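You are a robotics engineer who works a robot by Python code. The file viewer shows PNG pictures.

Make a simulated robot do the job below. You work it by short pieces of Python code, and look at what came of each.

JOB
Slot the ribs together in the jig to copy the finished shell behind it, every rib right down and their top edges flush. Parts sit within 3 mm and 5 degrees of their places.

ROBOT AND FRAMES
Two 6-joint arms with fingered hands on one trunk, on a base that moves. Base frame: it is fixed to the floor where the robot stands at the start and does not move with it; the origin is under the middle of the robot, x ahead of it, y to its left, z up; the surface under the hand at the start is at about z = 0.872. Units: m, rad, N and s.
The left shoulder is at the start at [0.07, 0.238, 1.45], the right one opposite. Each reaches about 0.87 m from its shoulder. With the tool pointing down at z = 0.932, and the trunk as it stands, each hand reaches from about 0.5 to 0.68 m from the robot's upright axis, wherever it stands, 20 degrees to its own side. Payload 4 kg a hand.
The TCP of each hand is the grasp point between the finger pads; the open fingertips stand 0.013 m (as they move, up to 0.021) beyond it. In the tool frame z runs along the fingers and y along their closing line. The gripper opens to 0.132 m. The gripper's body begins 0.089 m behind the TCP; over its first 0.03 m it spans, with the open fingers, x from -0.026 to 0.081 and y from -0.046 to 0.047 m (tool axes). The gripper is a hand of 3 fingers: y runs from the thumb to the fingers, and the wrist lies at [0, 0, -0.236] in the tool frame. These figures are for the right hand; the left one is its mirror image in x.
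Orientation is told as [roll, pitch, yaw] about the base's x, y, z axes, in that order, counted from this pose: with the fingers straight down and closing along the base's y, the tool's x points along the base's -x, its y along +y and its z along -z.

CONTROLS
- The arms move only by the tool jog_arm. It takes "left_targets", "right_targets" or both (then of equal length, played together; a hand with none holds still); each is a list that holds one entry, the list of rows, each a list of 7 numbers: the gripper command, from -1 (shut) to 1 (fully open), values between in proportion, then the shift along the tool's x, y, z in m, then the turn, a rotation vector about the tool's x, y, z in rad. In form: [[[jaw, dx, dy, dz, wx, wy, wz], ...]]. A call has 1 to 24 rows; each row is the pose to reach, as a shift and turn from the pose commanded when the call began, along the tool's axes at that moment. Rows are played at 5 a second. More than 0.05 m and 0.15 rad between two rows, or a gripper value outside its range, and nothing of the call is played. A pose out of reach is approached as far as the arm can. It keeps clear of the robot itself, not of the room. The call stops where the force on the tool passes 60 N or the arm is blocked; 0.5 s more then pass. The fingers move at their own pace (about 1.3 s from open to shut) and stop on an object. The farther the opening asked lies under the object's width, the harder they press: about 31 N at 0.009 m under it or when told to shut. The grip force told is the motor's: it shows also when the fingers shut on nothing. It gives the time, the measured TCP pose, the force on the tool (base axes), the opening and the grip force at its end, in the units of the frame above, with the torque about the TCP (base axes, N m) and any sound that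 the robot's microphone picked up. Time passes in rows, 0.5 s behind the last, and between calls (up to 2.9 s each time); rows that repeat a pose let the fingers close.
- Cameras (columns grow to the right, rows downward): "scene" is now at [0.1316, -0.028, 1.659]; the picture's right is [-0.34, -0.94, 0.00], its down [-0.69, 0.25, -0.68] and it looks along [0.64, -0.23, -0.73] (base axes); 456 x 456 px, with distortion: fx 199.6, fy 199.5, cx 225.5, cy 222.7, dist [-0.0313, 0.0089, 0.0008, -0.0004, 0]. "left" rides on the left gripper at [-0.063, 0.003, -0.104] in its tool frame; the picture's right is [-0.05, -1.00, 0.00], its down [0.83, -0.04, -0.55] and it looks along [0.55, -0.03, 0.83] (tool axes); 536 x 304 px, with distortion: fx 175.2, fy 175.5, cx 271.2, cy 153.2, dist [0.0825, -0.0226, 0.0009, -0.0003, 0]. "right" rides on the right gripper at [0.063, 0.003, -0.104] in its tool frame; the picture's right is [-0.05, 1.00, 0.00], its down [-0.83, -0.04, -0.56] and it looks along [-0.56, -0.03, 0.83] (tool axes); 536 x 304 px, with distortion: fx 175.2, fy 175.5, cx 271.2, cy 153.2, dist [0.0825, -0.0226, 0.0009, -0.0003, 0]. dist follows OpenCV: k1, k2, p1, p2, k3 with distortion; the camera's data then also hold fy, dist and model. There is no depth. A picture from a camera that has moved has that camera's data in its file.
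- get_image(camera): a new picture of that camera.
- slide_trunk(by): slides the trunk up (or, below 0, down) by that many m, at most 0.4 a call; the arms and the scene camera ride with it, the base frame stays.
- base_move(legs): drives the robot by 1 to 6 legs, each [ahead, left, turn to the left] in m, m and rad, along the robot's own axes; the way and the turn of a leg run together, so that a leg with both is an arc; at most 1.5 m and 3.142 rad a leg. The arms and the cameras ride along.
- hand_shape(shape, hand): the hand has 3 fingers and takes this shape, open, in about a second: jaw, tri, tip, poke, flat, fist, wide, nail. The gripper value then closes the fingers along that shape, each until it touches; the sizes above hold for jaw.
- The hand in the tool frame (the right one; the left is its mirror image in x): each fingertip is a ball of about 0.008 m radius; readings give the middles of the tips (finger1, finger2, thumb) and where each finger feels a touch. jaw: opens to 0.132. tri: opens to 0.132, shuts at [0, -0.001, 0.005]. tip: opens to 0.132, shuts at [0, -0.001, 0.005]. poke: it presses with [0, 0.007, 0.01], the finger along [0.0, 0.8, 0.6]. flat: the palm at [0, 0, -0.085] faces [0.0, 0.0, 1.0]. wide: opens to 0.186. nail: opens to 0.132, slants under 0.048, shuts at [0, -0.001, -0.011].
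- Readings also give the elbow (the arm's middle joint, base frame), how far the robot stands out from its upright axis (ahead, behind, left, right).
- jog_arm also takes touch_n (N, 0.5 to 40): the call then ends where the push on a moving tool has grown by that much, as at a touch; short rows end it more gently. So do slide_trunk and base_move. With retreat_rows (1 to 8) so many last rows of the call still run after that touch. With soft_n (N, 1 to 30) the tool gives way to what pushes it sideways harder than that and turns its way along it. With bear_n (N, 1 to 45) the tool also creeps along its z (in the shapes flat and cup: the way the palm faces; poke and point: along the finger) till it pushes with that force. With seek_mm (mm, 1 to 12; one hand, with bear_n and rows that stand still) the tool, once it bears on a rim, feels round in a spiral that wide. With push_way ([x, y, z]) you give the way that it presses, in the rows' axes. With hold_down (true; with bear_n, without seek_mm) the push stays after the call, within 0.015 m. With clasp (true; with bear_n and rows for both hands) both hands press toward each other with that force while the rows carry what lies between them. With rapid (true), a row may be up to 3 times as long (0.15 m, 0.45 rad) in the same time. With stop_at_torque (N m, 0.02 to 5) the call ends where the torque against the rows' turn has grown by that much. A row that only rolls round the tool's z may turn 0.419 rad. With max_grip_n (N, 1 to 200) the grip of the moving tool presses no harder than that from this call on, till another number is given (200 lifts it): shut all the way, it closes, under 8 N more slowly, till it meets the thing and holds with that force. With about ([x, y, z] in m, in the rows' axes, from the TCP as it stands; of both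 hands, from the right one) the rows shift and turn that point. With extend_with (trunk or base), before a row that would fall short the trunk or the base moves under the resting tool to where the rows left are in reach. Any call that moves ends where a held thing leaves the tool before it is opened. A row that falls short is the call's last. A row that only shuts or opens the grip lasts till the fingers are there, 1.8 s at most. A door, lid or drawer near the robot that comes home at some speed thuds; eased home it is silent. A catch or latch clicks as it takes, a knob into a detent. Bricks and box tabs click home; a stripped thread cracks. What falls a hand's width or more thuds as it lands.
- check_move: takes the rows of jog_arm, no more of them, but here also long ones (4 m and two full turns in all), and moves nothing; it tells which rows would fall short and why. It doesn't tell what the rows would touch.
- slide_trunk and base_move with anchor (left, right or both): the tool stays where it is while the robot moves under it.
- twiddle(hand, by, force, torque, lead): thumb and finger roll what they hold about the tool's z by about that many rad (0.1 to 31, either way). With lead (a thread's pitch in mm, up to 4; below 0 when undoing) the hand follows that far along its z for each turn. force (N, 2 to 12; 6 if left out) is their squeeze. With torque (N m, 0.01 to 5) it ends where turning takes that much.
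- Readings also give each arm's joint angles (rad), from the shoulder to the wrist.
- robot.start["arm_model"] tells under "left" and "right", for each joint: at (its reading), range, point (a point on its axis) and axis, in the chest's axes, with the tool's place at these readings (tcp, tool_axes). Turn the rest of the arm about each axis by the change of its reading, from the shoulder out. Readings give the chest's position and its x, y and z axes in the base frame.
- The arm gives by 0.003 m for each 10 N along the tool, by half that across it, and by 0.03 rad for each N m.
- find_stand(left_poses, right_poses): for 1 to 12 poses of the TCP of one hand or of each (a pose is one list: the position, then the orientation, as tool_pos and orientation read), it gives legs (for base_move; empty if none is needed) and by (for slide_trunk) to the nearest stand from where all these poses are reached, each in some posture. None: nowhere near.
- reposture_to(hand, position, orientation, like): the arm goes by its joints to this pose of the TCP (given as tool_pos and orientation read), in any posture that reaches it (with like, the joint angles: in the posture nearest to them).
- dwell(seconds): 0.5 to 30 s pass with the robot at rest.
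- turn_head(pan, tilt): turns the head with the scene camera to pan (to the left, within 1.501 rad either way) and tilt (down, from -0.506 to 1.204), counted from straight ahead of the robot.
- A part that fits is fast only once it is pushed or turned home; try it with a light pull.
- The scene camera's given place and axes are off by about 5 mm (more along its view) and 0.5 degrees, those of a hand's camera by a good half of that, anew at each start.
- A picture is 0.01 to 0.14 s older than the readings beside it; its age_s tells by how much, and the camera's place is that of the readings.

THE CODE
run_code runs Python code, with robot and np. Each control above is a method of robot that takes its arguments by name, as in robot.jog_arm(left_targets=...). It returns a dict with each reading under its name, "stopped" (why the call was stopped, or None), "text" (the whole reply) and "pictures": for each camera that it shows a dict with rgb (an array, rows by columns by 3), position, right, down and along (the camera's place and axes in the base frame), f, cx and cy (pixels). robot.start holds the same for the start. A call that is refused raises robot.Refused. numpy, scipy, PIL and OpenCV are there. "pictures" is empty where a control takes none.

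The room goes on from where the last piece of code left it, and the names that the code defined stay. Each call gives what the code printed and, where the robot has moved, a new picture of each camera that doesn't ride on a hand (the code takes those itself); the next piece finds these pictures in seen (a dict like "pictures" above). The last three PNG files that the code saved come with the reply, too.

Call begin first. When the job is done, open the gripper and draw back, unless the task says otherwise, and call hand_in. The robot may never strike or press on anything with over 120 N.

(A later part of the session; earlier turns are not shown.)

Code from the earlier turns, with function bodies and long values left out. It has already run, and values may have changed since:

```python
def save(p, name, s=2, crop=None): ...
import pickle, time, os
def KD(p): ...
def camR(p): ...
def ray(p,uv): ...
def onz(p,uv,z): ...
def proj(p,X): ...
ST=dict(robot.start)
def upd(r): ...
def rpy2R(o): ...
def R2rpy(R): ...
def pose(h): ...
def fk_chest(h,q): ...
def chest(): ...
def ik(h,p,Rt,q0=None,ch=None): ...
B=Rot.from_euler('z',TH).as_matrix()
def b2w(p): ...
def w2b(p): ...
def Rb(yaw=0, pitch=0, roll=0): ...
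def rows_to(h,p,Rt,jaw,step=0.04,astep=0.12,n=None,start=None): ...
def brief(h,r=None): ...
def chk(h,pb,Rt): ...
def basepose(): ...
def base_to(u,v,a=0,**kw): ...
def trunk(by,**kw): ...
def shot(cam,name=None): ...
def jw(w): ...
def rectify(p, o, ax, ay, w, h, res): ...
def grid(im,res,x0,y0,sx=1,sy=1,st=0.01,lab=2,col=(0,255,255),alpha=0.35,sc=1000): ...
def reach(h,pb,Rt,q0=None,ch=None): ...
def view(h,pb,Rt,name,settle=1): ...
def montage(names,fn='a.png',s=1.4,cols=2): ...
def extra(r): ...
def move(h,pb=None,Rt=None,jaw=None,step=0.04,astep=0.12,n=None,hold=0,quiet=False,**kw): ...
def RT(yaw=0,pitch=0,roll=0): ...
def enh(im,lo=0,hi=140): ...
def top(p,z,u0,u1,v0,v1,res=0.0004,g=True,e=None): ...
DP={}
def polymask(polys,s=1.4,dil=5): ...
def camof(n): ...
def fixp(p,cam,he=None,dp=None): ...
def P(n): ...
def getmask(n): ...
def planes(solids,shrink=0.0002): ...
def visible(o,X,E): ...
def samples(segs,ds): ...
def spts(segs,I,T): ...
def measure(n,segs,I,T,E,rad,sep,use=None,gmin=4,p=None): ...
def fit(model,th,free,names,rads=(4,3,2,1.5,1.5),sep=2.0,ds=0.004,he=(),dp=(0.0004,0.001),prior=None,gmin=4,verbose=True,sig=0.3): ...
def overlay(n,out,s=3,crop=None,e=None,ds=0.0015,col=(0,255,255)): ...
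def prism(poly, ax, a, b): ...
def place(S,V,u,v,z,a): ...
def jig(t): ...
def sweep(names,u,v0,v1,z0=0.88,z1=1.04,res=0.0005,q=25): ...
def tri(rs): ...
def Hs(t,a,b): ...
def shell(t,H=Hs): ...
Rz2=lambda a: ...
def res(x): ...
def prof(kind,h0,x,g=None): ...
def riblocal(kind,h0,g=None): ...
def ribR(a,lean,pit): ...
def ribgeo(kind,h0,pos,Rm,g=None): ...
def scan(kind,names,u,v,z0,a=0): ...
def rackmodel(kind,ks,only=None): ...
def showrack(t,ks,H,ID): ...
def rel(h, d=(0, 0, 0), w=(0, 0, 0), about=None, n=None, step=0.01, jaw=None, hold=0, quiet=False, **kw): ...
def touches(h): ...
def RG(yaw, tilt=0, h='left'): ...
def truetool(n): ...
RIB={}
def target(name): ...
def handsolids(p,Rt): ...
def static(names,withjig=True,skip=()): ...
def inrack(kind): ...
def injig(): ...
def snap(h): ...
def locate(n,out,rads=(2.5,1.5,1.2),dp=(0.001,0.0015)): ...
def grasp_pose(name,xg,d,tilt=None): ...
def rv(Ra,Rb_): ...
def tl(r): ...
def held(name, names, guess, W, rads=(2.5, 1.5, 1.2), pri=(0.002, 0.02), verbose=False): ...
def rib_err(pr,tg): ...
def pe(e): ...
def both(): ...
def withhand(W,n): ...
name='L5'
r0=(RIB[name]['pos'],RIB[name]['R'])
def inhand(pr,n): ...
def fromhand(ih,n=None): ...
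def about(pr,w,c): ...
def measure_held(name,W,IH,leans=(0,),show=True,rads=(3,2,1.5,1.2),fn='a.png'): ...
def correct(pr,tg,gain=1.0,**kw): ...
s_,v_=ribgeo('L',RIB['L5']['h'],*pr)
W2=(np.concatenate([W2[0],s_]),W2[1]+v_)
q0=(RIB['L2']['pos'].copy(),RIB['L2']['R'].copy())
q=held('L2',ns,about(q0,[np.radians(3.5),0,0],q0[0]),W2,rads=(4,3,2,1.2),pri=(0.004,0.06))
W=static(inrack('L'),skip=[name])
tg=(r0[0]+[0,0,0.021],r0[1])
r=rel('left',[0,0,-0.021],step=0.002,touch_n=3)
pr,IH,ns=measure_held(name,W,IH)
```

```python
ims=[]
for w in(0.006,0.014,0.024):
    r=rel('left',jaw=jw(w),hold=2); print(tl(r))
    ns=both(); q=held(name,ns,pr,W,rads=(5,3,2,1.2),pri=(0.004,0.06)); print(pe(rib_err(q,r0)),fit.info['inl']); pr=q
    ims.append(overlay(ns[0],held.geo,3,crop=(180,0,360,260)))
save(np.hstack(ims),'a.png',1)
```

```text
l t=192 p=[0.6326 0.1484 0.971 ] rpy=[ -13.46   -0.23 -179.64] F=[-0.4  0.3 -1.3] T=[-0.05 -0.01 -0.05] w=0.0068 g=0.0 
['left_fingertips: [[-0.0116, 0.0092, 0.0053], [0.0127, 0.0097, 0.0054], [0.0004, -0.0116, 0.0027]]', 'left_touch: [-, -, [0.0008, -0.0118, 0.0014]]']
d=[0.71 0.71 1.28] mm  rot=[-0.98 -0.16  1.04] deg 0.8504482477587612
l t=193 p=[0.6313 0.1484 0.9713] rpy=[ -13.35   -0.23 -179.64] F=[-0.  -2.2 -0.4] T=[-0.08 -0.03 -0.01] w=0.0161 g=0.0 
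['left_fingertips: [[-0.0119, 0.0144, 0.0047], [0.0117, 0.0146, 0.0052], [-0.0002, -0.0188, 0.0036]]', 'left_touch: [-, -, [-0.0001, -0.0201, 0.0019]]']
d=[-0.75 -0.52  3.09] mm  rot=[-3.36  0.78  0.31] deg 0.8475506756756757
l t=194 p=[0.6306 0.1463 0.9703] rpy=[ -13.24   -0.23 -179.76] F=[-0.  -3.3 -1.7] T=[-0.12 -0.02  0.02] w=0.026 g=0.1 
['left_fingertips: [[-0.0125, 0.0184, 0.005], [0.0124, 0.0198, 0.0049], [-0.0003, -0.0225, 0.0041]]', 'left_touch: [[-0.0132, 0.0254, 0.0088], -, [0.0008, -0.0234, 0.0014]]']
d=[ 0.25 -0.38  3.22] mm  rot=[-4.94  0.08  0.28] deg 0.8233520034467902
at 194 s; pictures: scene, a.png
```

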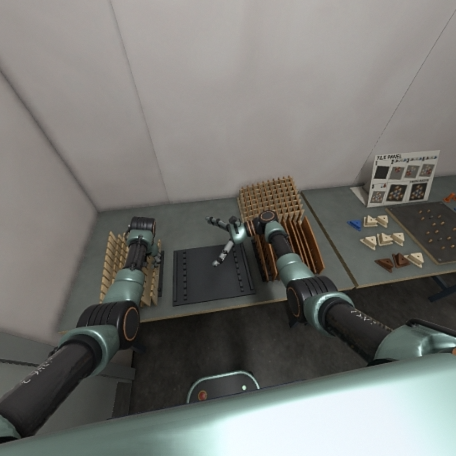

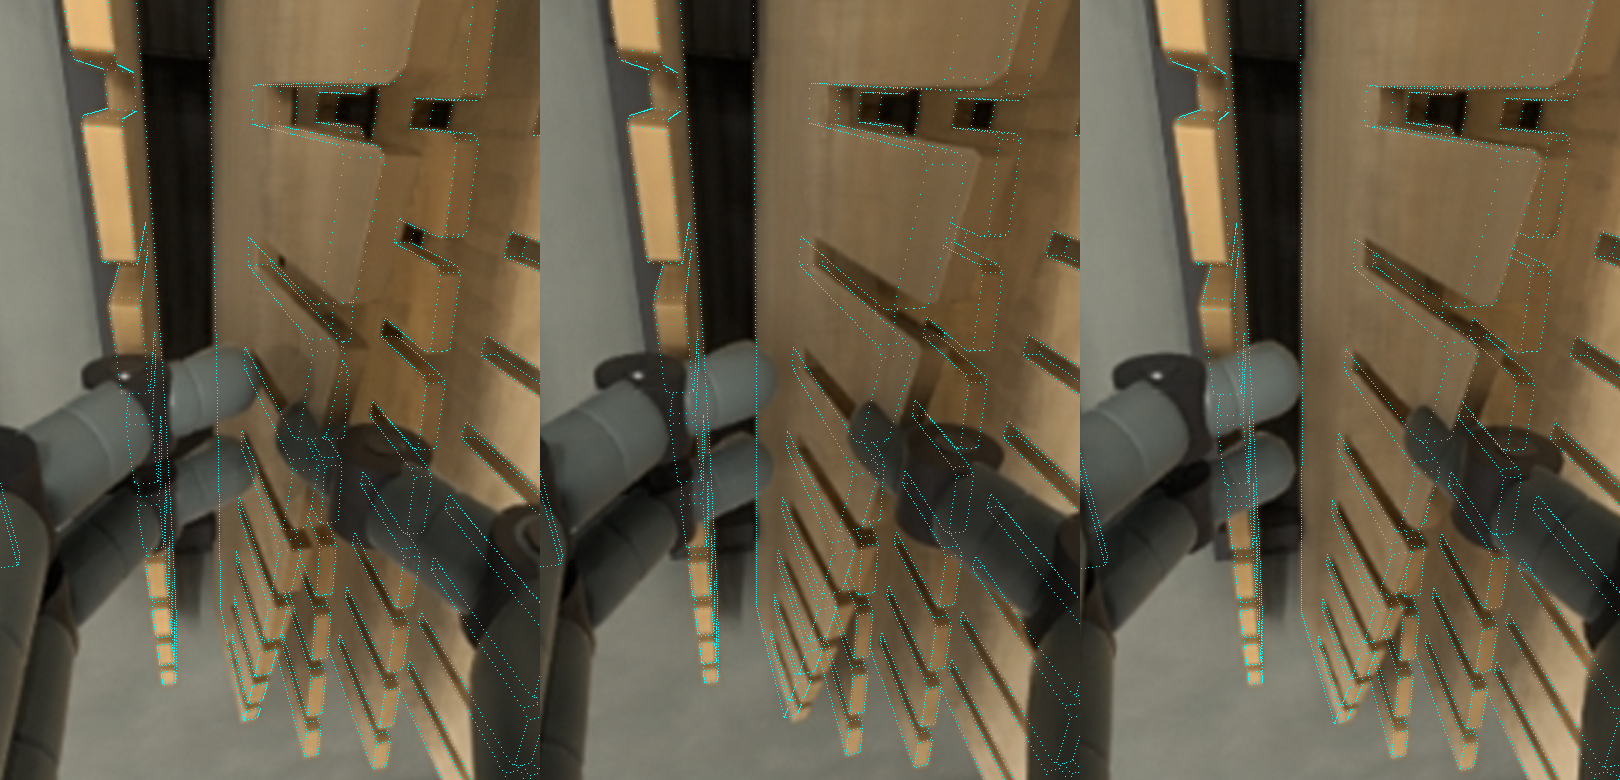

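```python
def refit(name,W,g,leans,ns=None,rads=(3,2,1.5,1.2)):
    ns=ns or both(); best=[]
    for a in leans:
        for n in ns: DP.pop(n,None)
        q=held(name,ns,about(g,g[1][:,0]*np.radians(a),g[0]),W,rads=rads,pri=(0.003,0.05)); best.append((fit.info['inl']*fit.info['n'],q,{n:DP.get(n) for n in ns}))
    b=max(best,key=lambda x:x[0]); DP.update({k:v for k,v in b[2].items() if v is not None}); q=held(name,ns,b[1],W,rads=(1.2,)); return q,ns
def tips_in_rib(q,n):
    p,Rt=truetool(n); T=np.array(ST['left_fingertips'])@Rt.T+p; L_=(T-q[0])@q[1]; L_[:,2]-=prof(RIB[name]['kind'],RIB[name]['h'],L_[:,0]); return np.round(L_*1e3,1).tolist()
pr,ns=refit(name,W,r0,(5,7,9,11)); print(pe(rib_err(pr,r0)),fit.info['inl'],tips_in_rib(pr,ns[0]))
r=upd(robot.dwell(seconds=15)); brief('left'); print(tl(r))
pr,ns=refit(name,W,pr,(0,-3,-6)); print(pe(rib_err(pr,r0)),fit.info['inl'],tips_in_rib(pr,ns[0]))
save(np.hstack([overlay(ns[0],held.geo,4,crop=(180,0,380,260)),overlay(ns[1],held.geo,4,crop=(170,0,380,260))]),'a.png',1)
```

```text
d=[ 0.26 -0.71  3.65] mm  rot=[-7.86  0.01  0.  ] deg 0.8508771929824561 [[26.9, 36.0, -26.3], [2.0, 37.1, -21.8], [15.0, -2.0, -8.5]]
l t=209 p=[0.6327 0.147  0.9704] rpy=[ -13.24   -0.29 -179.76] F=[ 0.6 -2.3  0.6] T=[-0.13  0.07 -0.05] w=0.025 g=0.1 
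['left_fingertips: [[-0.012, 0.0204, 0.0051], [0.0124, 0.0198, 0.0049], [-0.0003, -0.0225, 0.0041]]', 'left_touch: [[-0.0129, 0.0264, 0.0084], -, [0.0012, -0.0229, 0.0026]]']
d=[ 0.27 -0.71  3.78] mm  rot=[-8.01  0.02  0.04] deg 0.8366500829187397 [[26.4, 37.1, -26.0], [2.0, 36.4, -20.7], [15.0, -2.7, -7.4]]
at 209 s; pictures: scene, a.png
```

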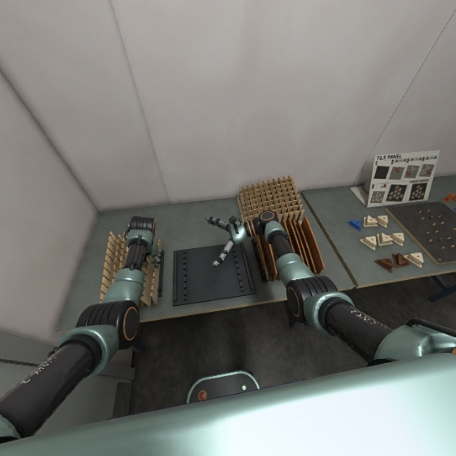

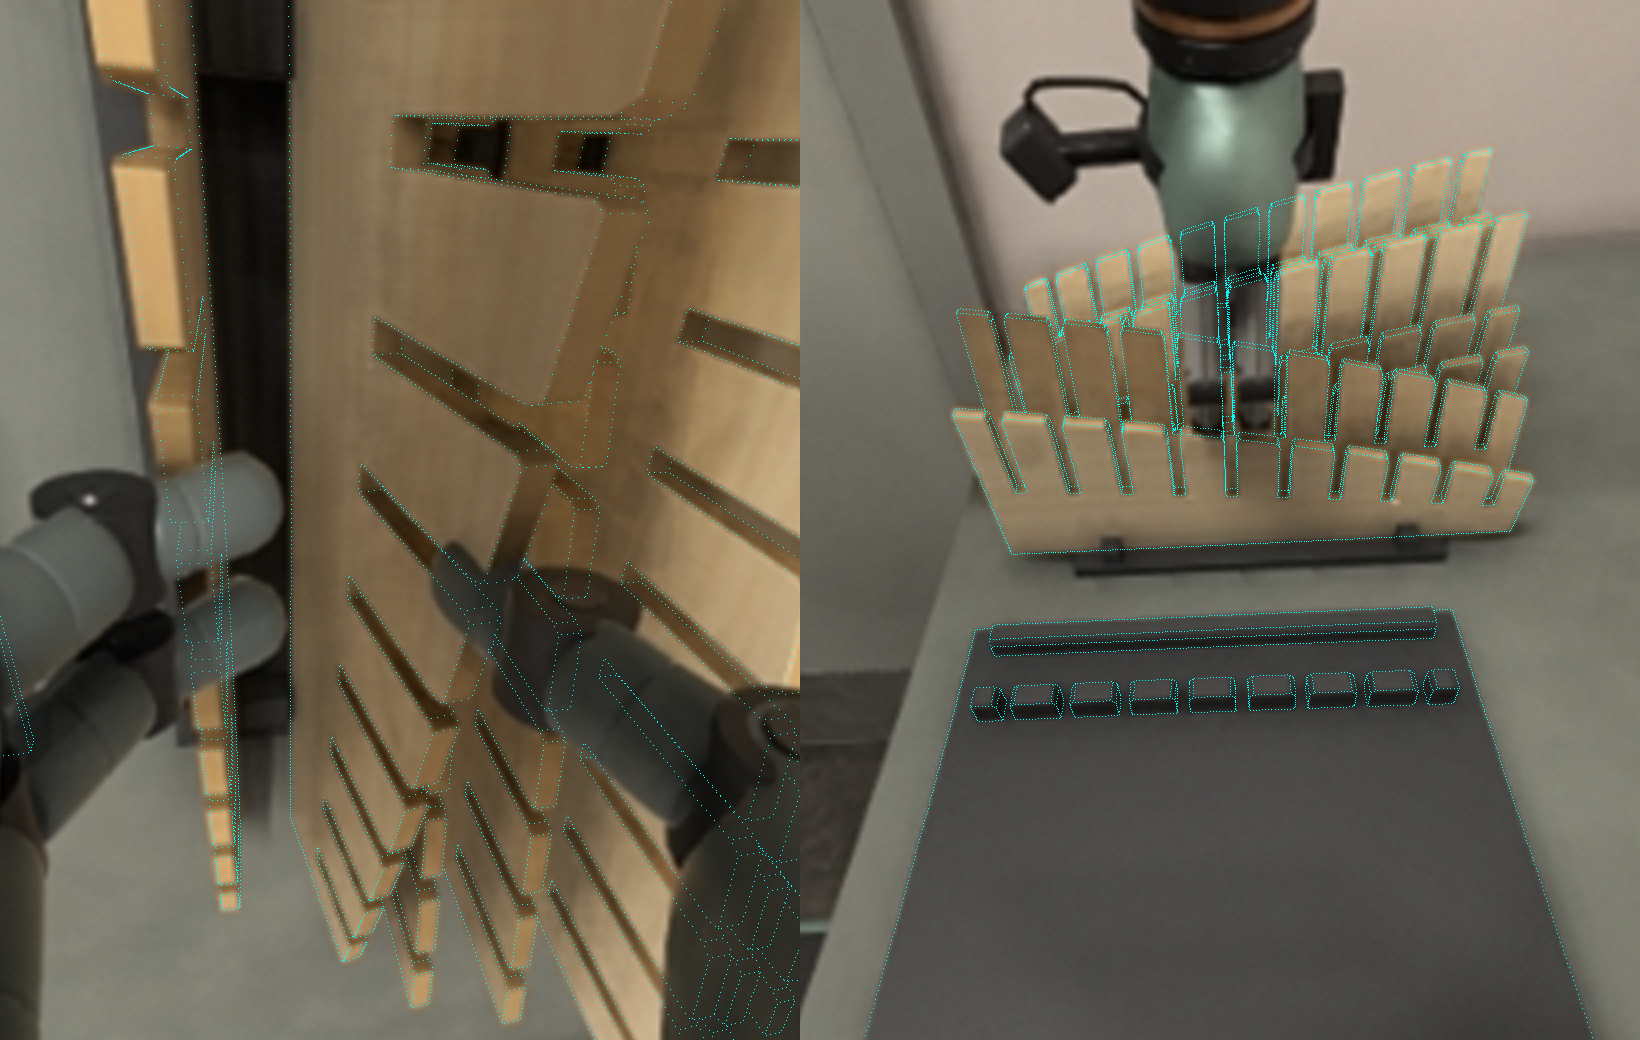

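```python
def thumb(n=None):
    p,Rt=truetool(n) if n else (w2b(pose('left')[0]),B.T@pose('left')[1]); return p+Rt@np.array(ST['left_fingertips'][2])
r=rel('left',jaw=jw(0.016),hold=1); print(tl(r))
r=rel('left',[0,0,-0.0025],[np.radians(-13),0,0],about=thumb(),n=10,hold=1,touch_n=8); print(tl(r))
pr,ns=refit(name,W,r0,(2,4,6,8)); print(pe(rib_err(pr,r0)),fit.info['inl'],tips_in_rib(pr,ns[0]))
save(np.hstack([overlay(ns[0],held.geo,4,crop=(180,0,380,260)),overlay(ns[1],held.geo,4,crop=(170,0,380,260))]),'a.png',1)
```

```text
l t=211 p=[0.6315 0.1475 0.9711] rpy=[ -13.41   -0.23 -179.76] F=[ 0.4 -2.1 -0.8] T=[ 0.02 -0.04 -0.02] w=0.0147 g=0.1 
['left_fingertips: [[-0.0125, 0.0161, 0.0046], [0.0121, 0.0154, 0.0045], [-0.0007, -0.0177, 0.0051]]', 'left_touch: [-, -, [0.0007, -0.0179, 0.0023]]']
l t=213 p=[0.6328 0.1485 0.9737] rpy=[  -0.8    -0.11 -179.47] F=[-3.1 -1.5  3. ] T=[0.11 0.03 0.04] w=0.0166 g=0.1 
['left_fingertips: [[-0.0125, 0.0161, 0.0046], [0.0121, 0.0154, 0.0045], [-0.0004, -0.0168, 0.0036]]', 'left_touch: [-, -, [-0.0003, -0.0179, 0.0018]]']
d=[-0.12 -0.65  0.9 ] mm  rot=[-5.91 -0.01 -0.06] deg 0.836709886547812 [[26.5, 31.5, -14.9], [1.9, 30.4, -9.7], [14.9, -1.2, -7.7]]
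at 213 s; pictures: scene, a.png
```

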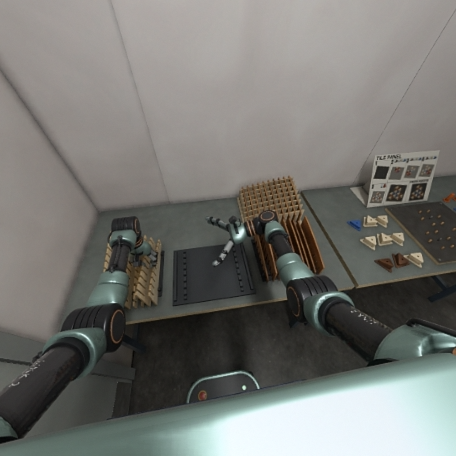

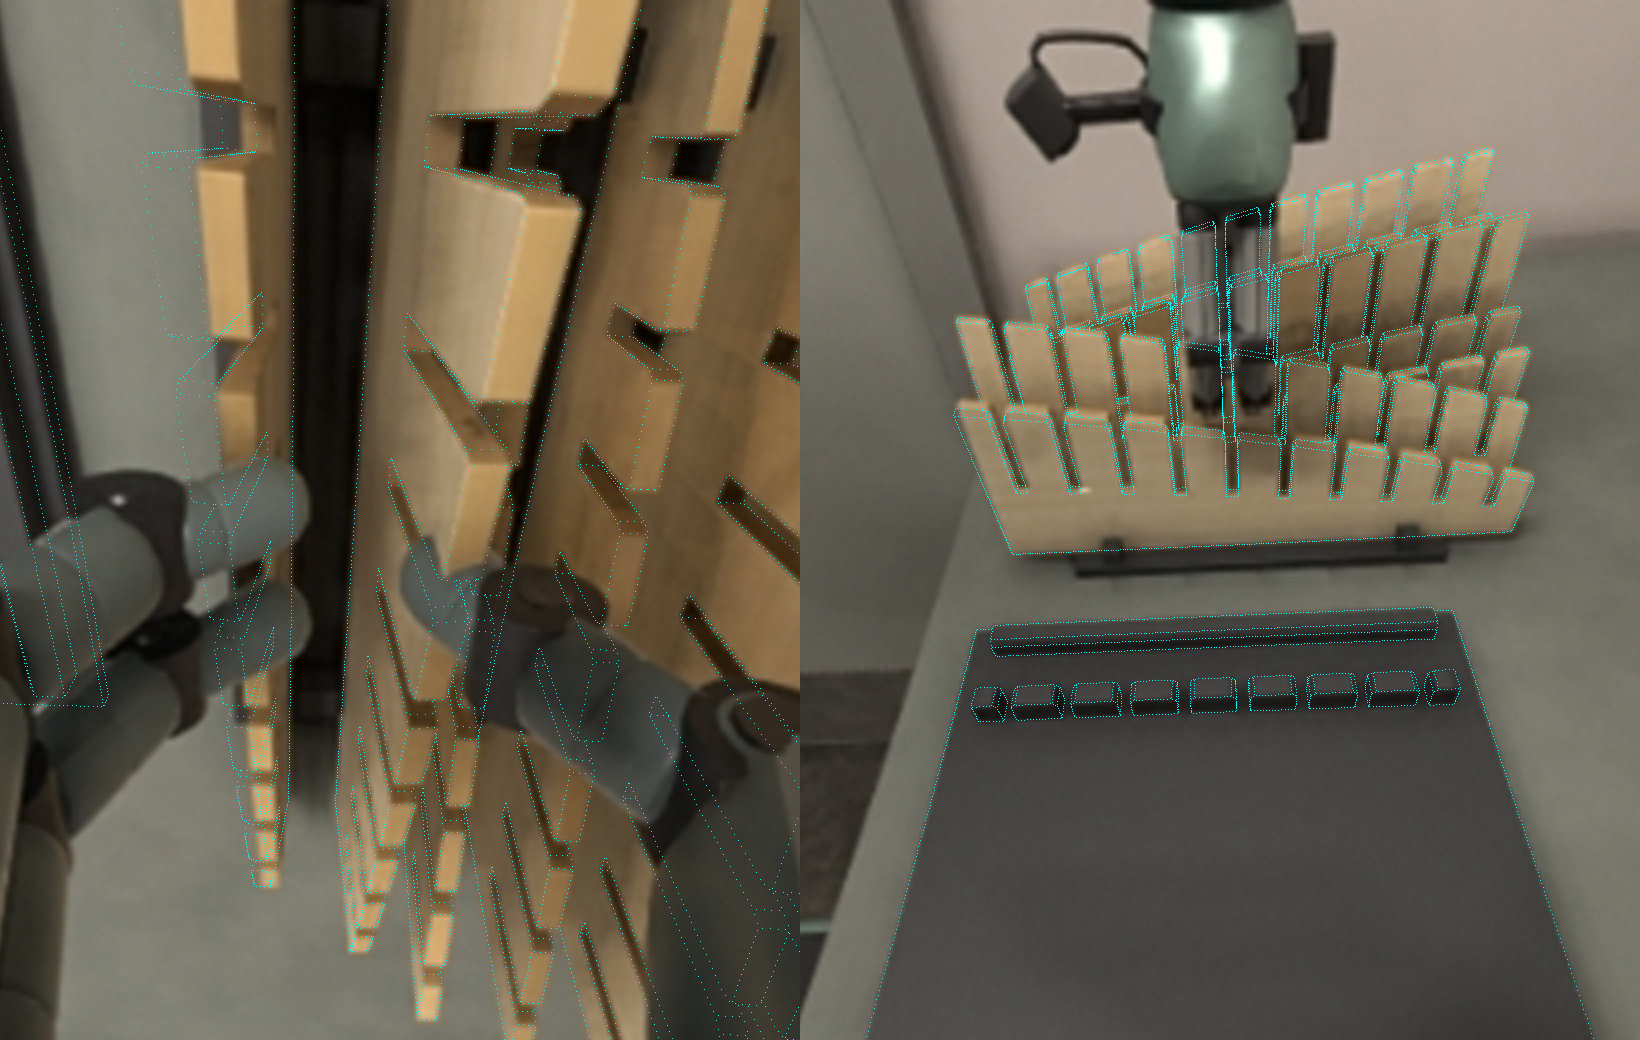

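```python
RIB['L2'].update(pos=q0[0],R=q0[1]); W=static(inrack('L'),skip=[name])
c=thumb(ns[0])+(w2b(pose('left')[0])-truetool(ns[0])[0])
rel('left',[-0.0005,0.001,0])
for a in(14,-28,14):
    c=thumb(); r=rel('left',[0,0.0004,0],[0,0,np.radians(a)],about=c,n=int(abs(a)/3),touch_n=12); print(tl(r))
pr,ns=refit(name,W,r0,(0,2,4,6,8)); print(pe(rib_err(pr,r0)),fit.info['inl'],tips_in_rib(pr,ns[0]))
save(np.hstack([overlay(ns[0],held.geo,4,crop=(180,0,380,260)),overlay(ns[1],held.geo,4,crop=(170,0,380,260))]),'a.png',1)
```

```text
l t=214 p=[0.6327 0.1488 0.9739] rpy=[  -0.8     0.   -179.53] F=[-1.9 -2.8  2. ] T=[ 0.07 -0.    0.02] w=0.0162 g=0.0 
l t=215 p=[0.6364 0.1495 0.9737] rpy=[  -0.63   -0.29 -165.89] F=[ 0.9 -2.6  2.3] T=[ 0.03  0.08 -0.04] w=0.0153 g=0.0 
['left_fingertips: [[-0.0125, 0.0161, 0.0046], [0.0121, 0.0154, 0.0045], [-0.0004, -0.0168, 0.0036]]', 'left_touch: [-, -, [-0.0005, -0.0182, 0.0015]]']
l t=218 p=[0.6255 0.1522 0.9722] rpy=[ -0.92  -0.11 166.49] F=[-0.5  0.2  0.4] T=[-0.01  0.04  0.03] w=0.017 g=0.1 
['left_fingertips: [[-0.0125, 0.0161, 0.0046], [0.0121, 0.0154, 0.0045], [-0.0002, -0.0203, 0.0059]]']
l t=219 p=[0.6325 0.1505 0.9719] rpy=[  -0.74   -0.4  -179.7 ] F=[-0.4  0.1 -0.7] T=[ 0.   -0.01  0.03] w=0.0164 g=0.1 
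['left_fingertips: [[-0.0125, 0.0161, 0.0046], [0.0121, 0.0154, 0.0045], [-0.0003, -0.0183, 0.0042]]']
d=[ 0.06 -0.23 -0.19] mm  rot=[-0.67 -0.12 -0.05] deg 0.8415441176470588 [[26.1, 20.7, -12.6], [1.5, 19.8, -7.7], [14.3, -13.8, -9.1]]
at 220 s; pictures: scene, a.png
```

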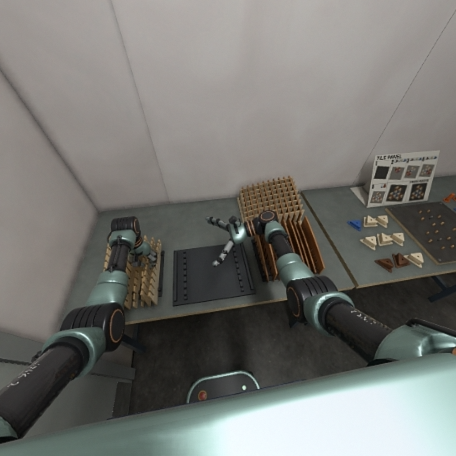

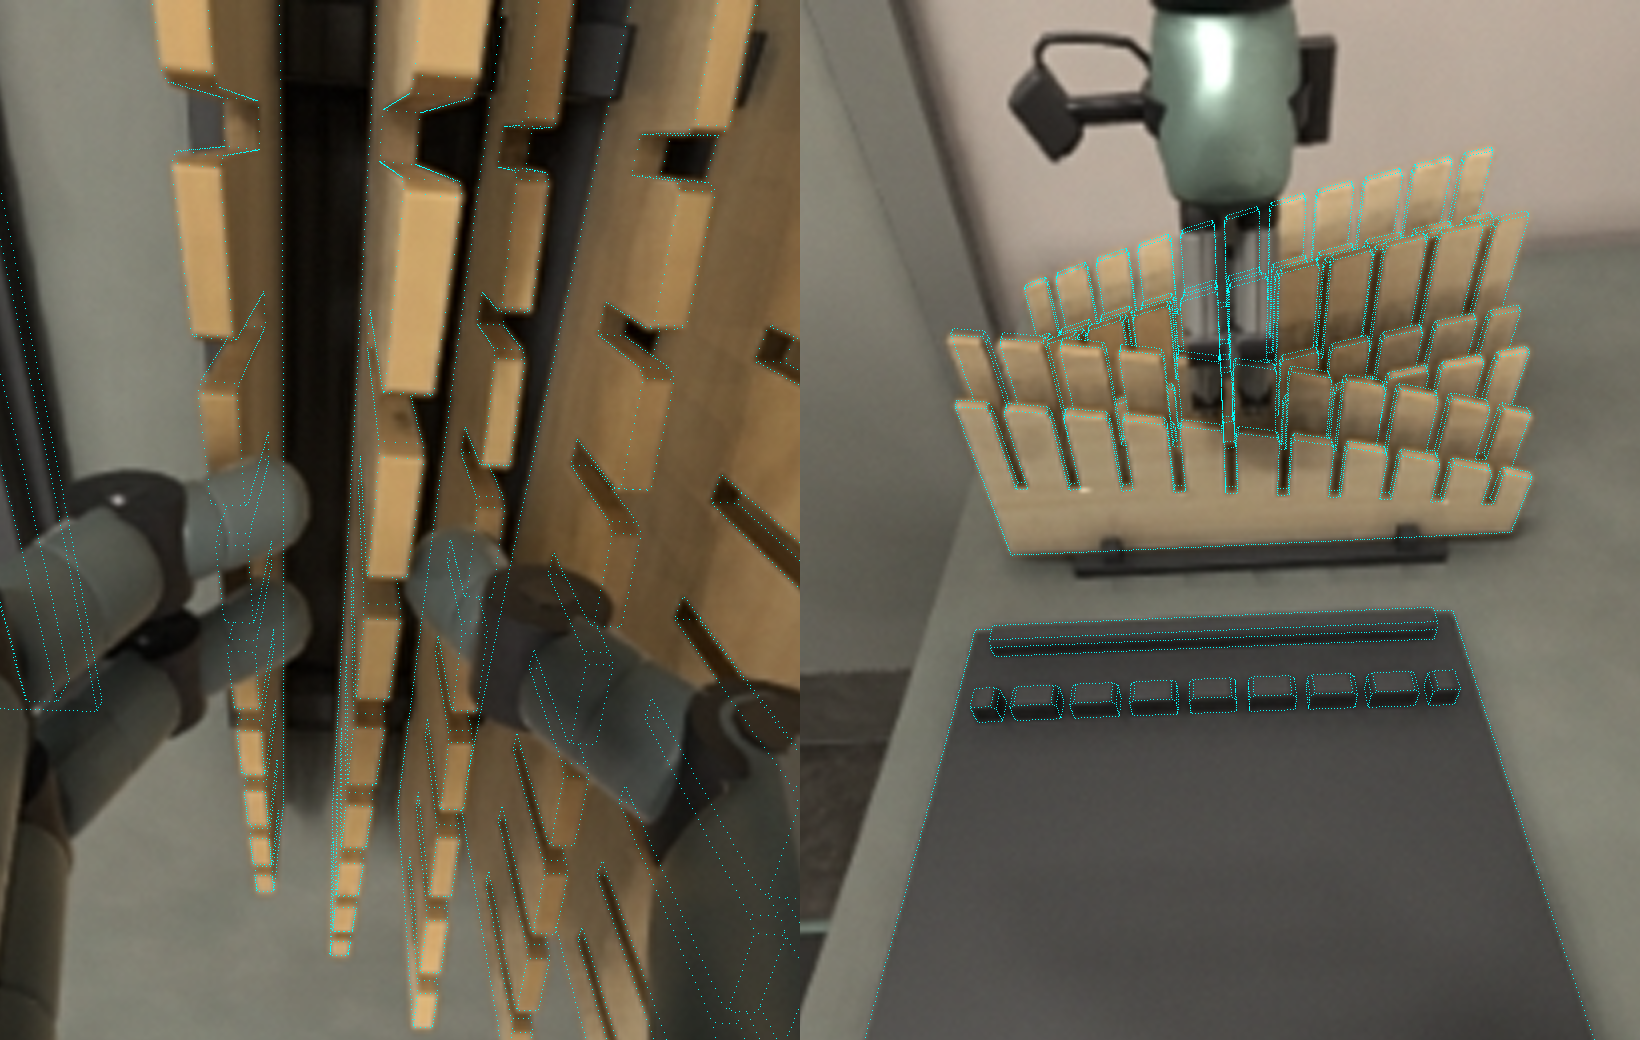

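```python
RIB[name].update(pos=r0[0],R=r0[1]); WA=static(inrack('L'))
def goto_true(pg,Rg,W,tol=0.0006,maxit=3,**kw):
    for it in range(maxit):
        n=snap('left'); p,Rt=locate(n,W); d=pg-p; w=rv(Rg,Rt)
        print('   err',np.round(-d*1e3,1),np.round(-np.degrees(w),2))
        if np.abs(d).max()<tol and np.abs(w).max()<0.006: break
        if it<maxit-1: rel('left',d,w,quiet=True,hold=1,**kw)
    return n
pg,Rg=grasp_pose(name,0.022,0.008,0)
goto_true(pg,Rg,WA,touch_n=4)
r=rel('left',jaw=jw(0.002),hold=4,max_grip_n=7); print(tl(r))
pr,ns=refit(name,W,r0,(0,)); print(pe(rib_err(pr,r0)),fit.info['inl'],tips_in_rib(pr,ns[0]))
save(np.hstack([overlay(ns[0],held.geo,4,crop=(180,0,380,260)),overlay(ns[1],held.geo,4,crop=(170,0,380,260))]),'a.png',1)
```

```text
loc Lx33 n=1149 med=0.20 inl=0.81 true-read mm [ 0.8  0.3 -0.3] mrad [ 0.7 -0.7  0.9]
   err [ 8.1 -3.1 -3.7] [0.78 0.36 0.57]
loc Lx34 n=1284 med=0.22 inl=0.79 true-read mm [ 0.7  0.1 -1. ] mrad [-1.4  0.2  1.2]
   err [-0.2  0.6 -0. ] [0.15 0.01 0.07]
l t=222 p=[0.6249 0.1541 0.9759] rpy=[ -0.29  -0.06 179.61] F=[0.1 0.7 0.4] T=[-0.02  0.    0.04] w=0.0019 g=7.1 
['left_fingertips: [[-0.0126, 0.0087, 0.0052], [0.0121, 0.0092, 0.0051], [-0.0001, -0.0101, 0.004]]', 'left_touch: [[-0.0117, 0.0033, 0.0052], [0.0106, 0.0017, 0.005], [-0.0001, -0.0041, 0.0043]]']
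d=[-0.23 -0.66  0.02] mm  rot=[-0.48 -0.03  0.14] deg 0.8625850340136054 [[34.4, 9.0, -11.3], [9.7, 9.5, -6.4], [21.9, -9.8, -7.5]]
at 222 s; pictures: scene, a.png
```

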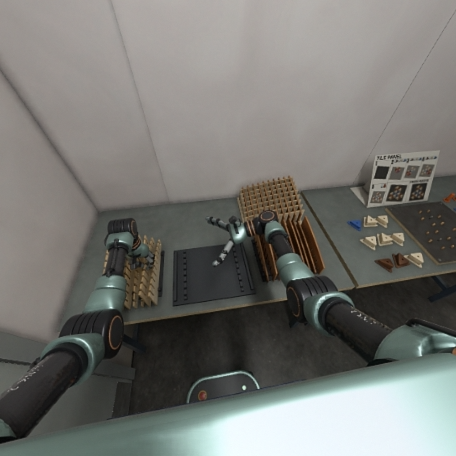

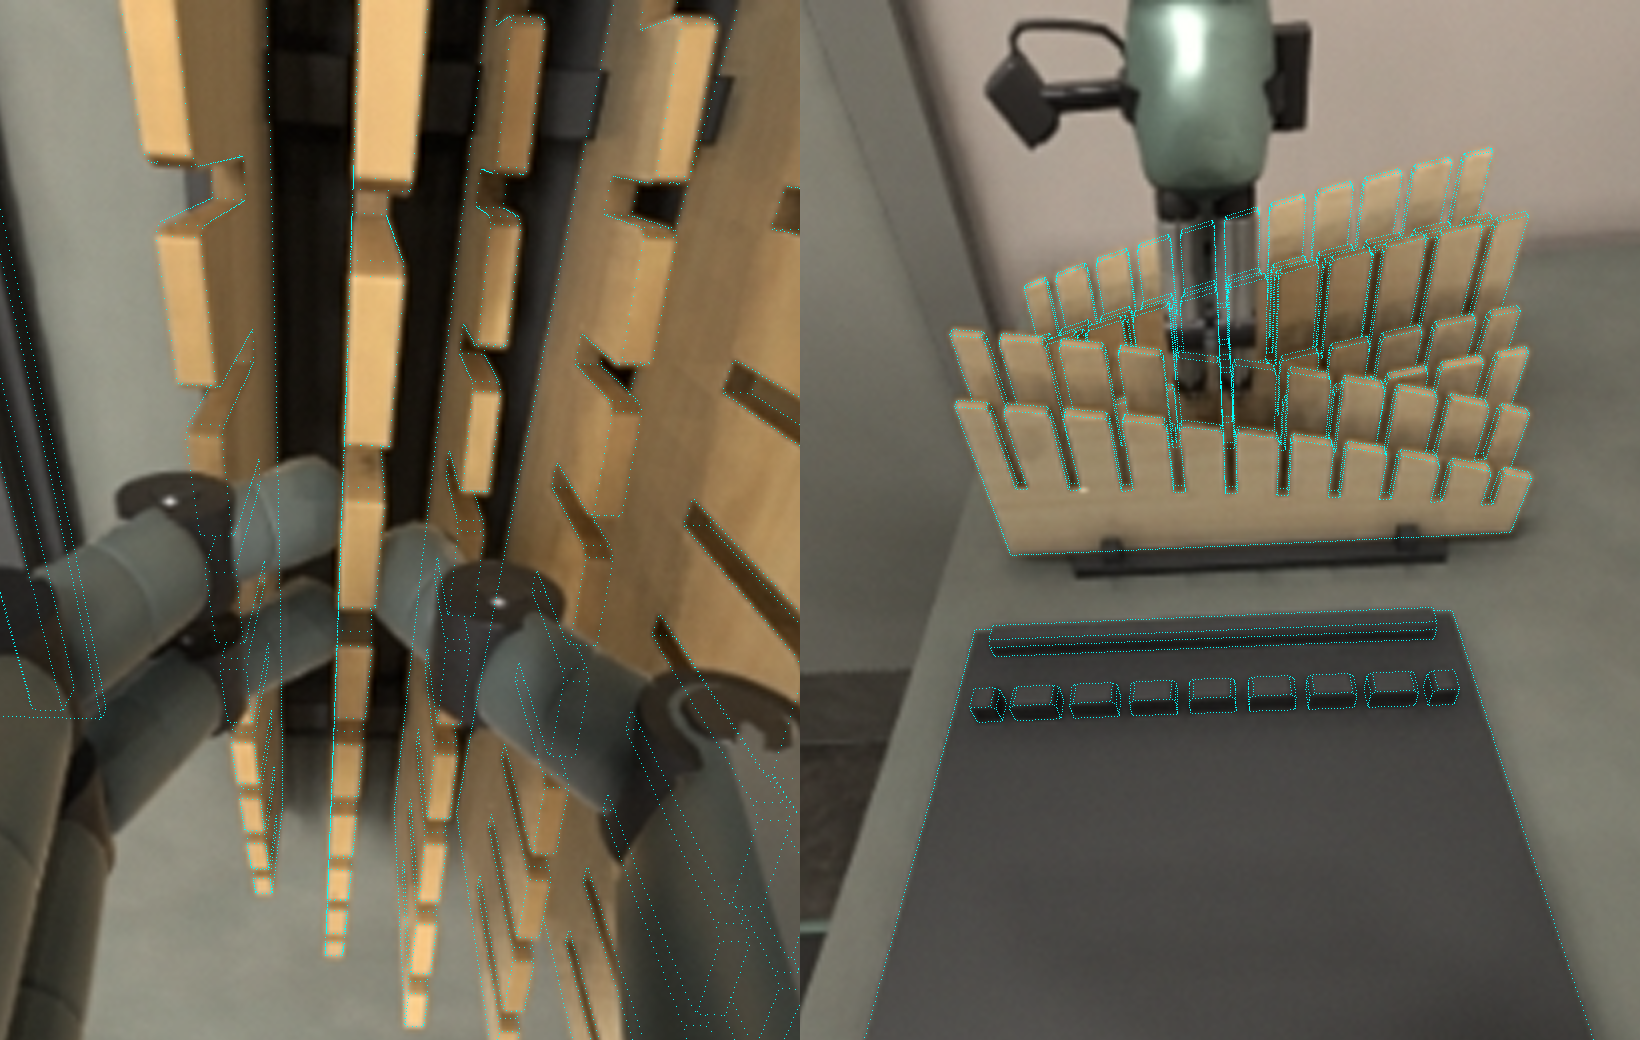

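```python
IH=inhand(pr,ns[0])
r=rel('left',[0,0,0.022],step=0.004,touch_n=6,hold=1); print(tl(r))
pr,IH,ns=measure_held(name,W,IH,leans=(0,4,-4),show=False); print(pe(rib_err(pr,r0)),tips_in_rib(pr,ns[0]))
r=upd(robot.dwell(seconds=10)); brief('left')
pr,IH,ns=measure_held(name,W,IH,leans=(0,4,-4)); print(pe(rib_err(pr,r0)),tips_in_rib(pr,ns[0]))
```

```text
l t=224 p=[0.6247 0.1532 0.9981] rpy=[ -0.29  -0.   179.78] F=[ 1.1  0.4 -2. ] T=[0.   0.06 0.01] w=0.0019 g=7.0 
['left_fingertips: [[-0.0126, 0.0087, 0.0052], [0.0121, 0.0092, 0.0051], [-0.0001, -0.0101, 0.004]]', 'left_touch: [[-0.0118, 0.0024, 0.0057], [0.0115, 0.0013, 0.0056], [0.0, -0.0046, 0.004]]']
held n=3001 inl=0.86 sd=[0.2 0.1 0.2 1.6 1.9 0.8] in-hand pos [ 20.7  -6.5 105.8] rot [ 3.42 -0.69  0.69]
d=[-2.26  6.66 22.17] mm  rot=[ 3.63  0.68 -0.63] deg [[34.4, 9.6, -10.4], [9.7, 9.8, -5.1], [22.1, -9.4, -7.8]]
l t=234 p=[0.6246 0.1549 0.9993] rpy=[ -0.29  -0.   179.78] F=[ 0.7 -0.1 -1.2] T=[-0.01  0.03  0.04] w=0.001 g=7.3 
held n=2999 inl=0.87 sd=[0.1 0.1 0.3 1.5 2.2 0.7] in-hand pos [ 21.9  -5.  105.6] rot [ 2.47  0.06 -0.62]
d=[-0.43  5.6  22.6 ] mm  rot=[ 2.68 -0.05  0.68] deg [[34.4, 9.5, -11.4], [10.1, 8.7, -6.7], [21.8, -9.7, -7.6]]
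at 234 s; pictures: scene, a.png
```

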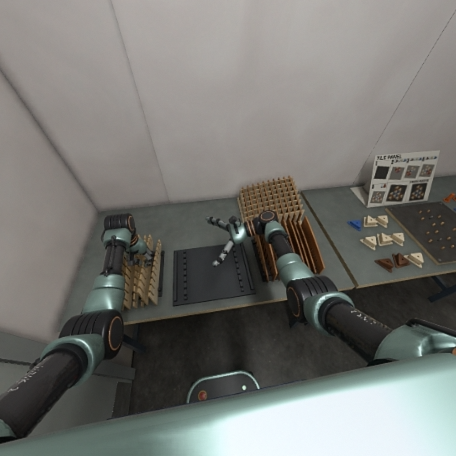

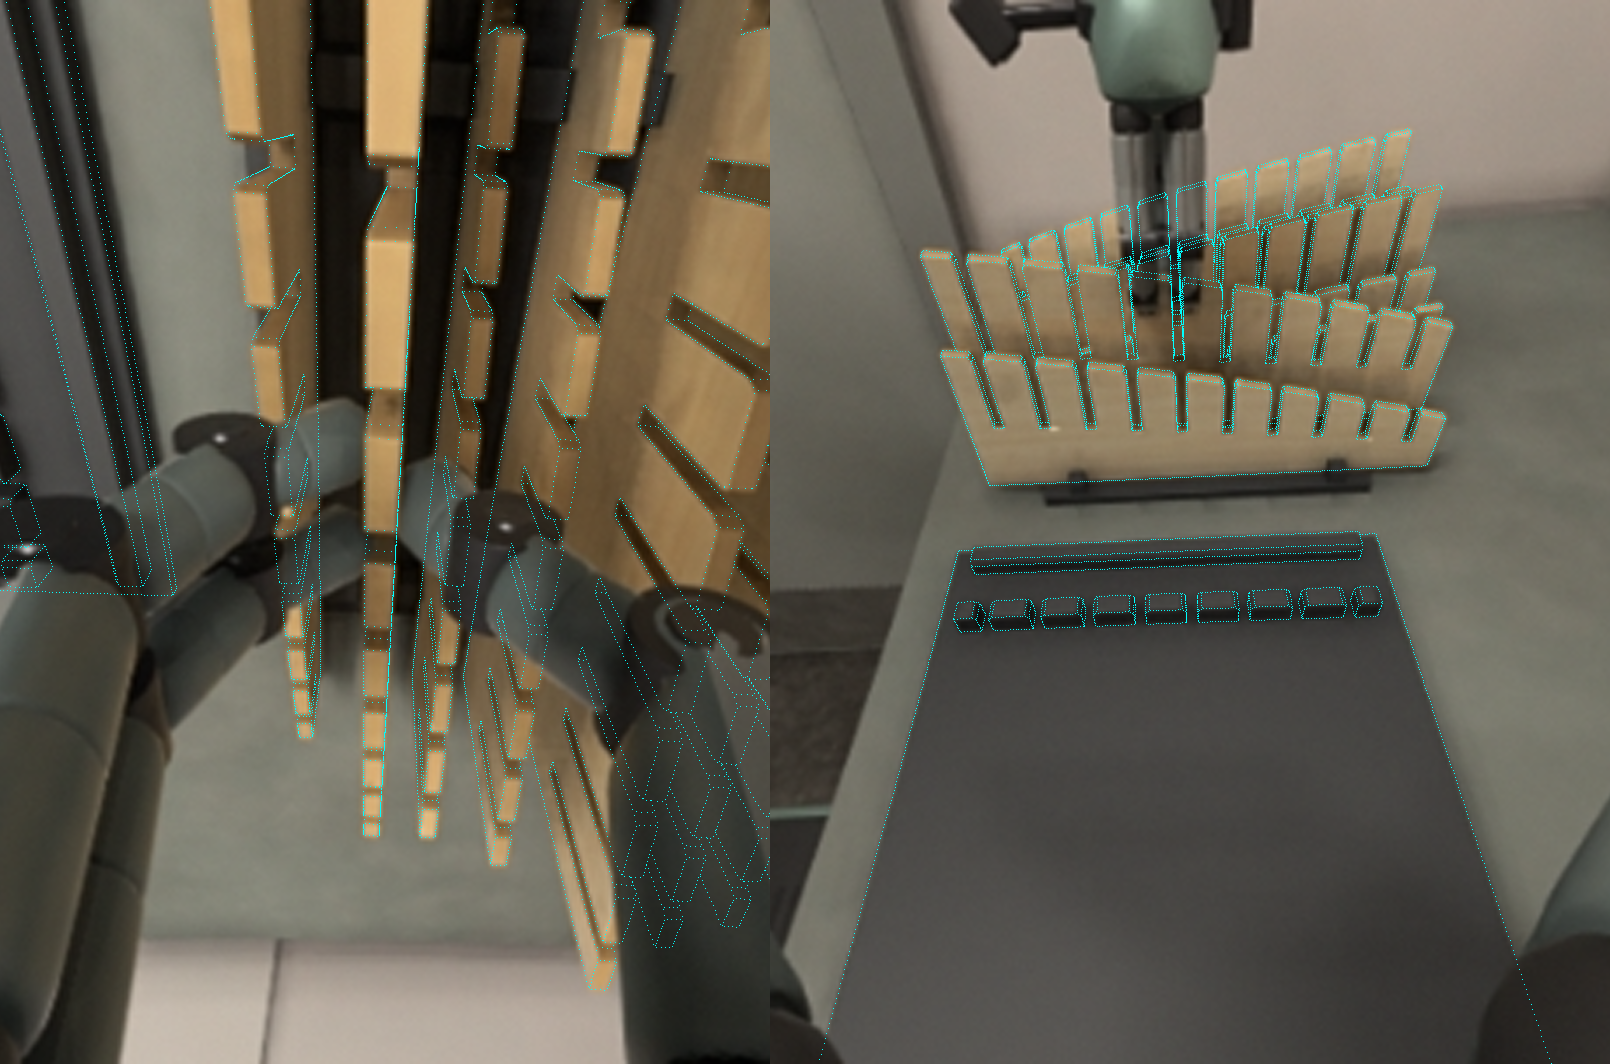

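```python
def tool_for(pr_t,ih):
    Rt=pr_t[1]@ih[1].T; return pr_t[0]-Rt@ih[0],Rt
def curp(): return w2b(pose('left')[0])
def curR(): return B.T@pose('left')[1]
def up(tg,dz): return tg[0]+[0,0,dz],tg[1]
p=curp(); print(reach('left',[p[0],p[1],1.10],pose('left')[1]))
move('left',[p[0],p[1],1.10],step=0.015)
tg=target(name); pt,Rt=tool_for(up(tg,0.025),IH); print(pt,np.degrees(R2rpy(Rt)))
base_to(pt[0]-0.585,pt[1]-0.25,0); print(ST['left_width'],ST['left_finger_force'])
move('left',[pt[0],pt[1],1.10],B@Rt,astep=0.08)
move('left',pt,B@Rt,step=0.015,hold=3)
upd(robot.dwell(seconds=2))
W=static(injig())
pr,IH,ns=measure_held(name,W,IH); print(pe(rib_err(pr,tg)),tips_in_rib(pr,ns[0]))
```

```text
(np.True_, array([ 0.6178,  0.0304,  0.    ,  1.3245,  0.0211, -1.9416, -1.5878]), np.float64(0.06551308186241145))
l t=236 p=[0.624  0.1553 1.0992] rpy=[  0.34   0.06 179.78] F=[ 1.2 -0.3 -0.9] T=[0.04 0.   0.02] w=0.001 g=7.0 
[ 0.6617 -0.1353  1.0033] [  2.468   -0.0441 -90.8697]
base [ 0.0784 -0.3821  0.0008] None
0.002 7.2
l t=243 p=[ 0.661  -0.1345  1.1001] rpy=[  2.58  -0.23 -90.77] F=[ 0.6  0.4 -1.7] T=[ 0.    0.02 -0.01] w=0.0009 g=6.1 
l t=245 p=[ 0.6612 -0.1344  1.0033] rpy=[  2.46   0.29 -90.77] F=[-0.4  0.6 -1.1] T=[-0.03 -0.01 -0.02] w=0.0019 g=6.9 
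held n=1513 inl=0.88 sd=[0.2 0.5 0.4 2.9 1.8 1.1] in-hand pos [ 21.6  -6.3 105.4] rot [ 2.9  -0.09 -0.5 ]
d=[-2.24  1.98 25.92] mm  rot=[0.22 0.4  0.03] deg [[34.5, 9.9, -10.6], [9.2, 9.8, -5.9], [21.8, -9.2, -7.9]]
at 247 s; pictures: scene, a.png
```

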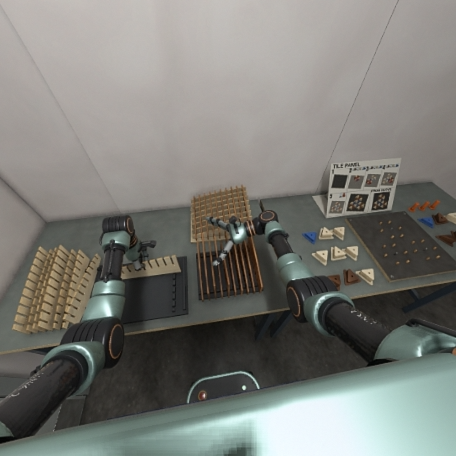

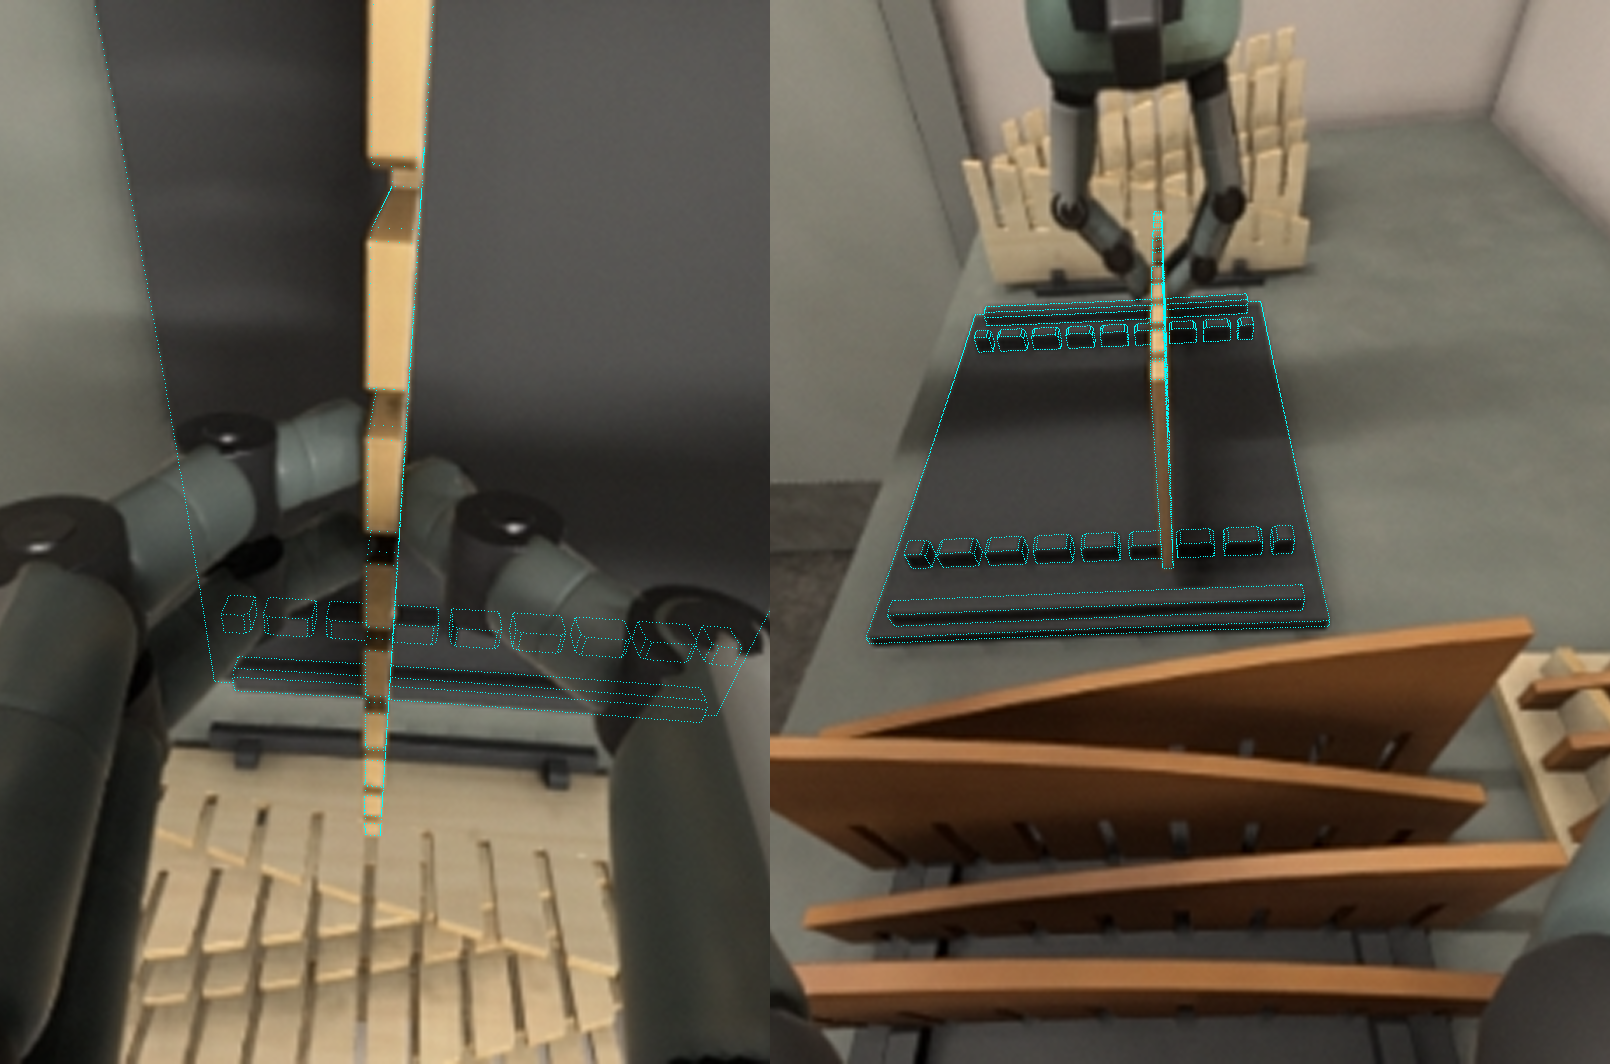

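```python
def scene_static(name,near=None):
    return static([n for n in RIB if n!=name and RIB[n]['at']!='hand'])
RIB[name]['at']='hand'; W=scene_static(name)
def servo(name,tg,W,IH,tol=(0.0006,0.0006,0.001),rtol=0.006,maxit=4,gain=0.85,wait=1.0,pr=None,show=True,**kw):
    for it in range(maxit):
        if pr is None or it>0: pr,IH,ns=measure_held(name,W,IH,show=False); servo.ns=ns
        e=rib_err(pr,tg); print('   ',pe(e))
        if (np.abs(e[0])<tol).all() and np.abs(e[1]).max()<rtol or it==maxit-1: break
        r=correct(pr,tg,gain,n=3,hold=1,**kw); upd(robot.dwell(seconds=wait))
    ns=servo.ns
    if show: save(np.hstack([overlay(ns[0],held.geo,3.5,crop=(160,0,380,304)),overlay(ns[1],held.geo,3.5,crop=(160,0,400,304))]),'a.png',1)
    return pr,IH,ns
t0=time.time()
pr,IH,ns=servo(name,up(tg,0.018),W,IH); print(time.time()-t0)
```

```text
held n=3409 inl=0.88 sd=[0.1 0.4 0.4 2.8 1.7 0.7] in-hand pos [ 21.5  -6.3 105.3] rot [ 2.91 -0.16 -0.5 ]
    d=[-2.18  1.87  7.99] mm  rot=[ 0.11  0.4  -0.03] deg
held n=3573 inl=0.89 sd=[0.1 0.4 0.4 3.2 1.5 0.7] in-hand pos [ 21.2  -6.2 105.2] rot [ 2.92 -0.26 -0.47]
    d=[-0.42  0.78  0.88] mm  rot=[ 0.03  0.41 -0.07] deg
held n=3245 inl=0.88 sd=[0.2 0.4 0.4 2.6 1.6 0.7] in-hand pos [ 19.7  -5.7 105.9] rot [ 2.92 -1.31  0.08]
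    d=[ 0.22 -2.21 -0.01] mm  rot=[-1.07 -0.03 -0.66] deg
held n=3247 inl=0.89 sd=[0.2 0.4 0.4 2.6 1.6 0.7] in-hand pos [ 19.5  -5.7 106. ] rot [ 2.93 -1.42  0.09]
    d=[-0.02 -1.21 -0.59] mm  rot=[-0.72 -0.02 -0.19] deg
31.903736352920532
at 253 s; pictures: scene, a.png
```

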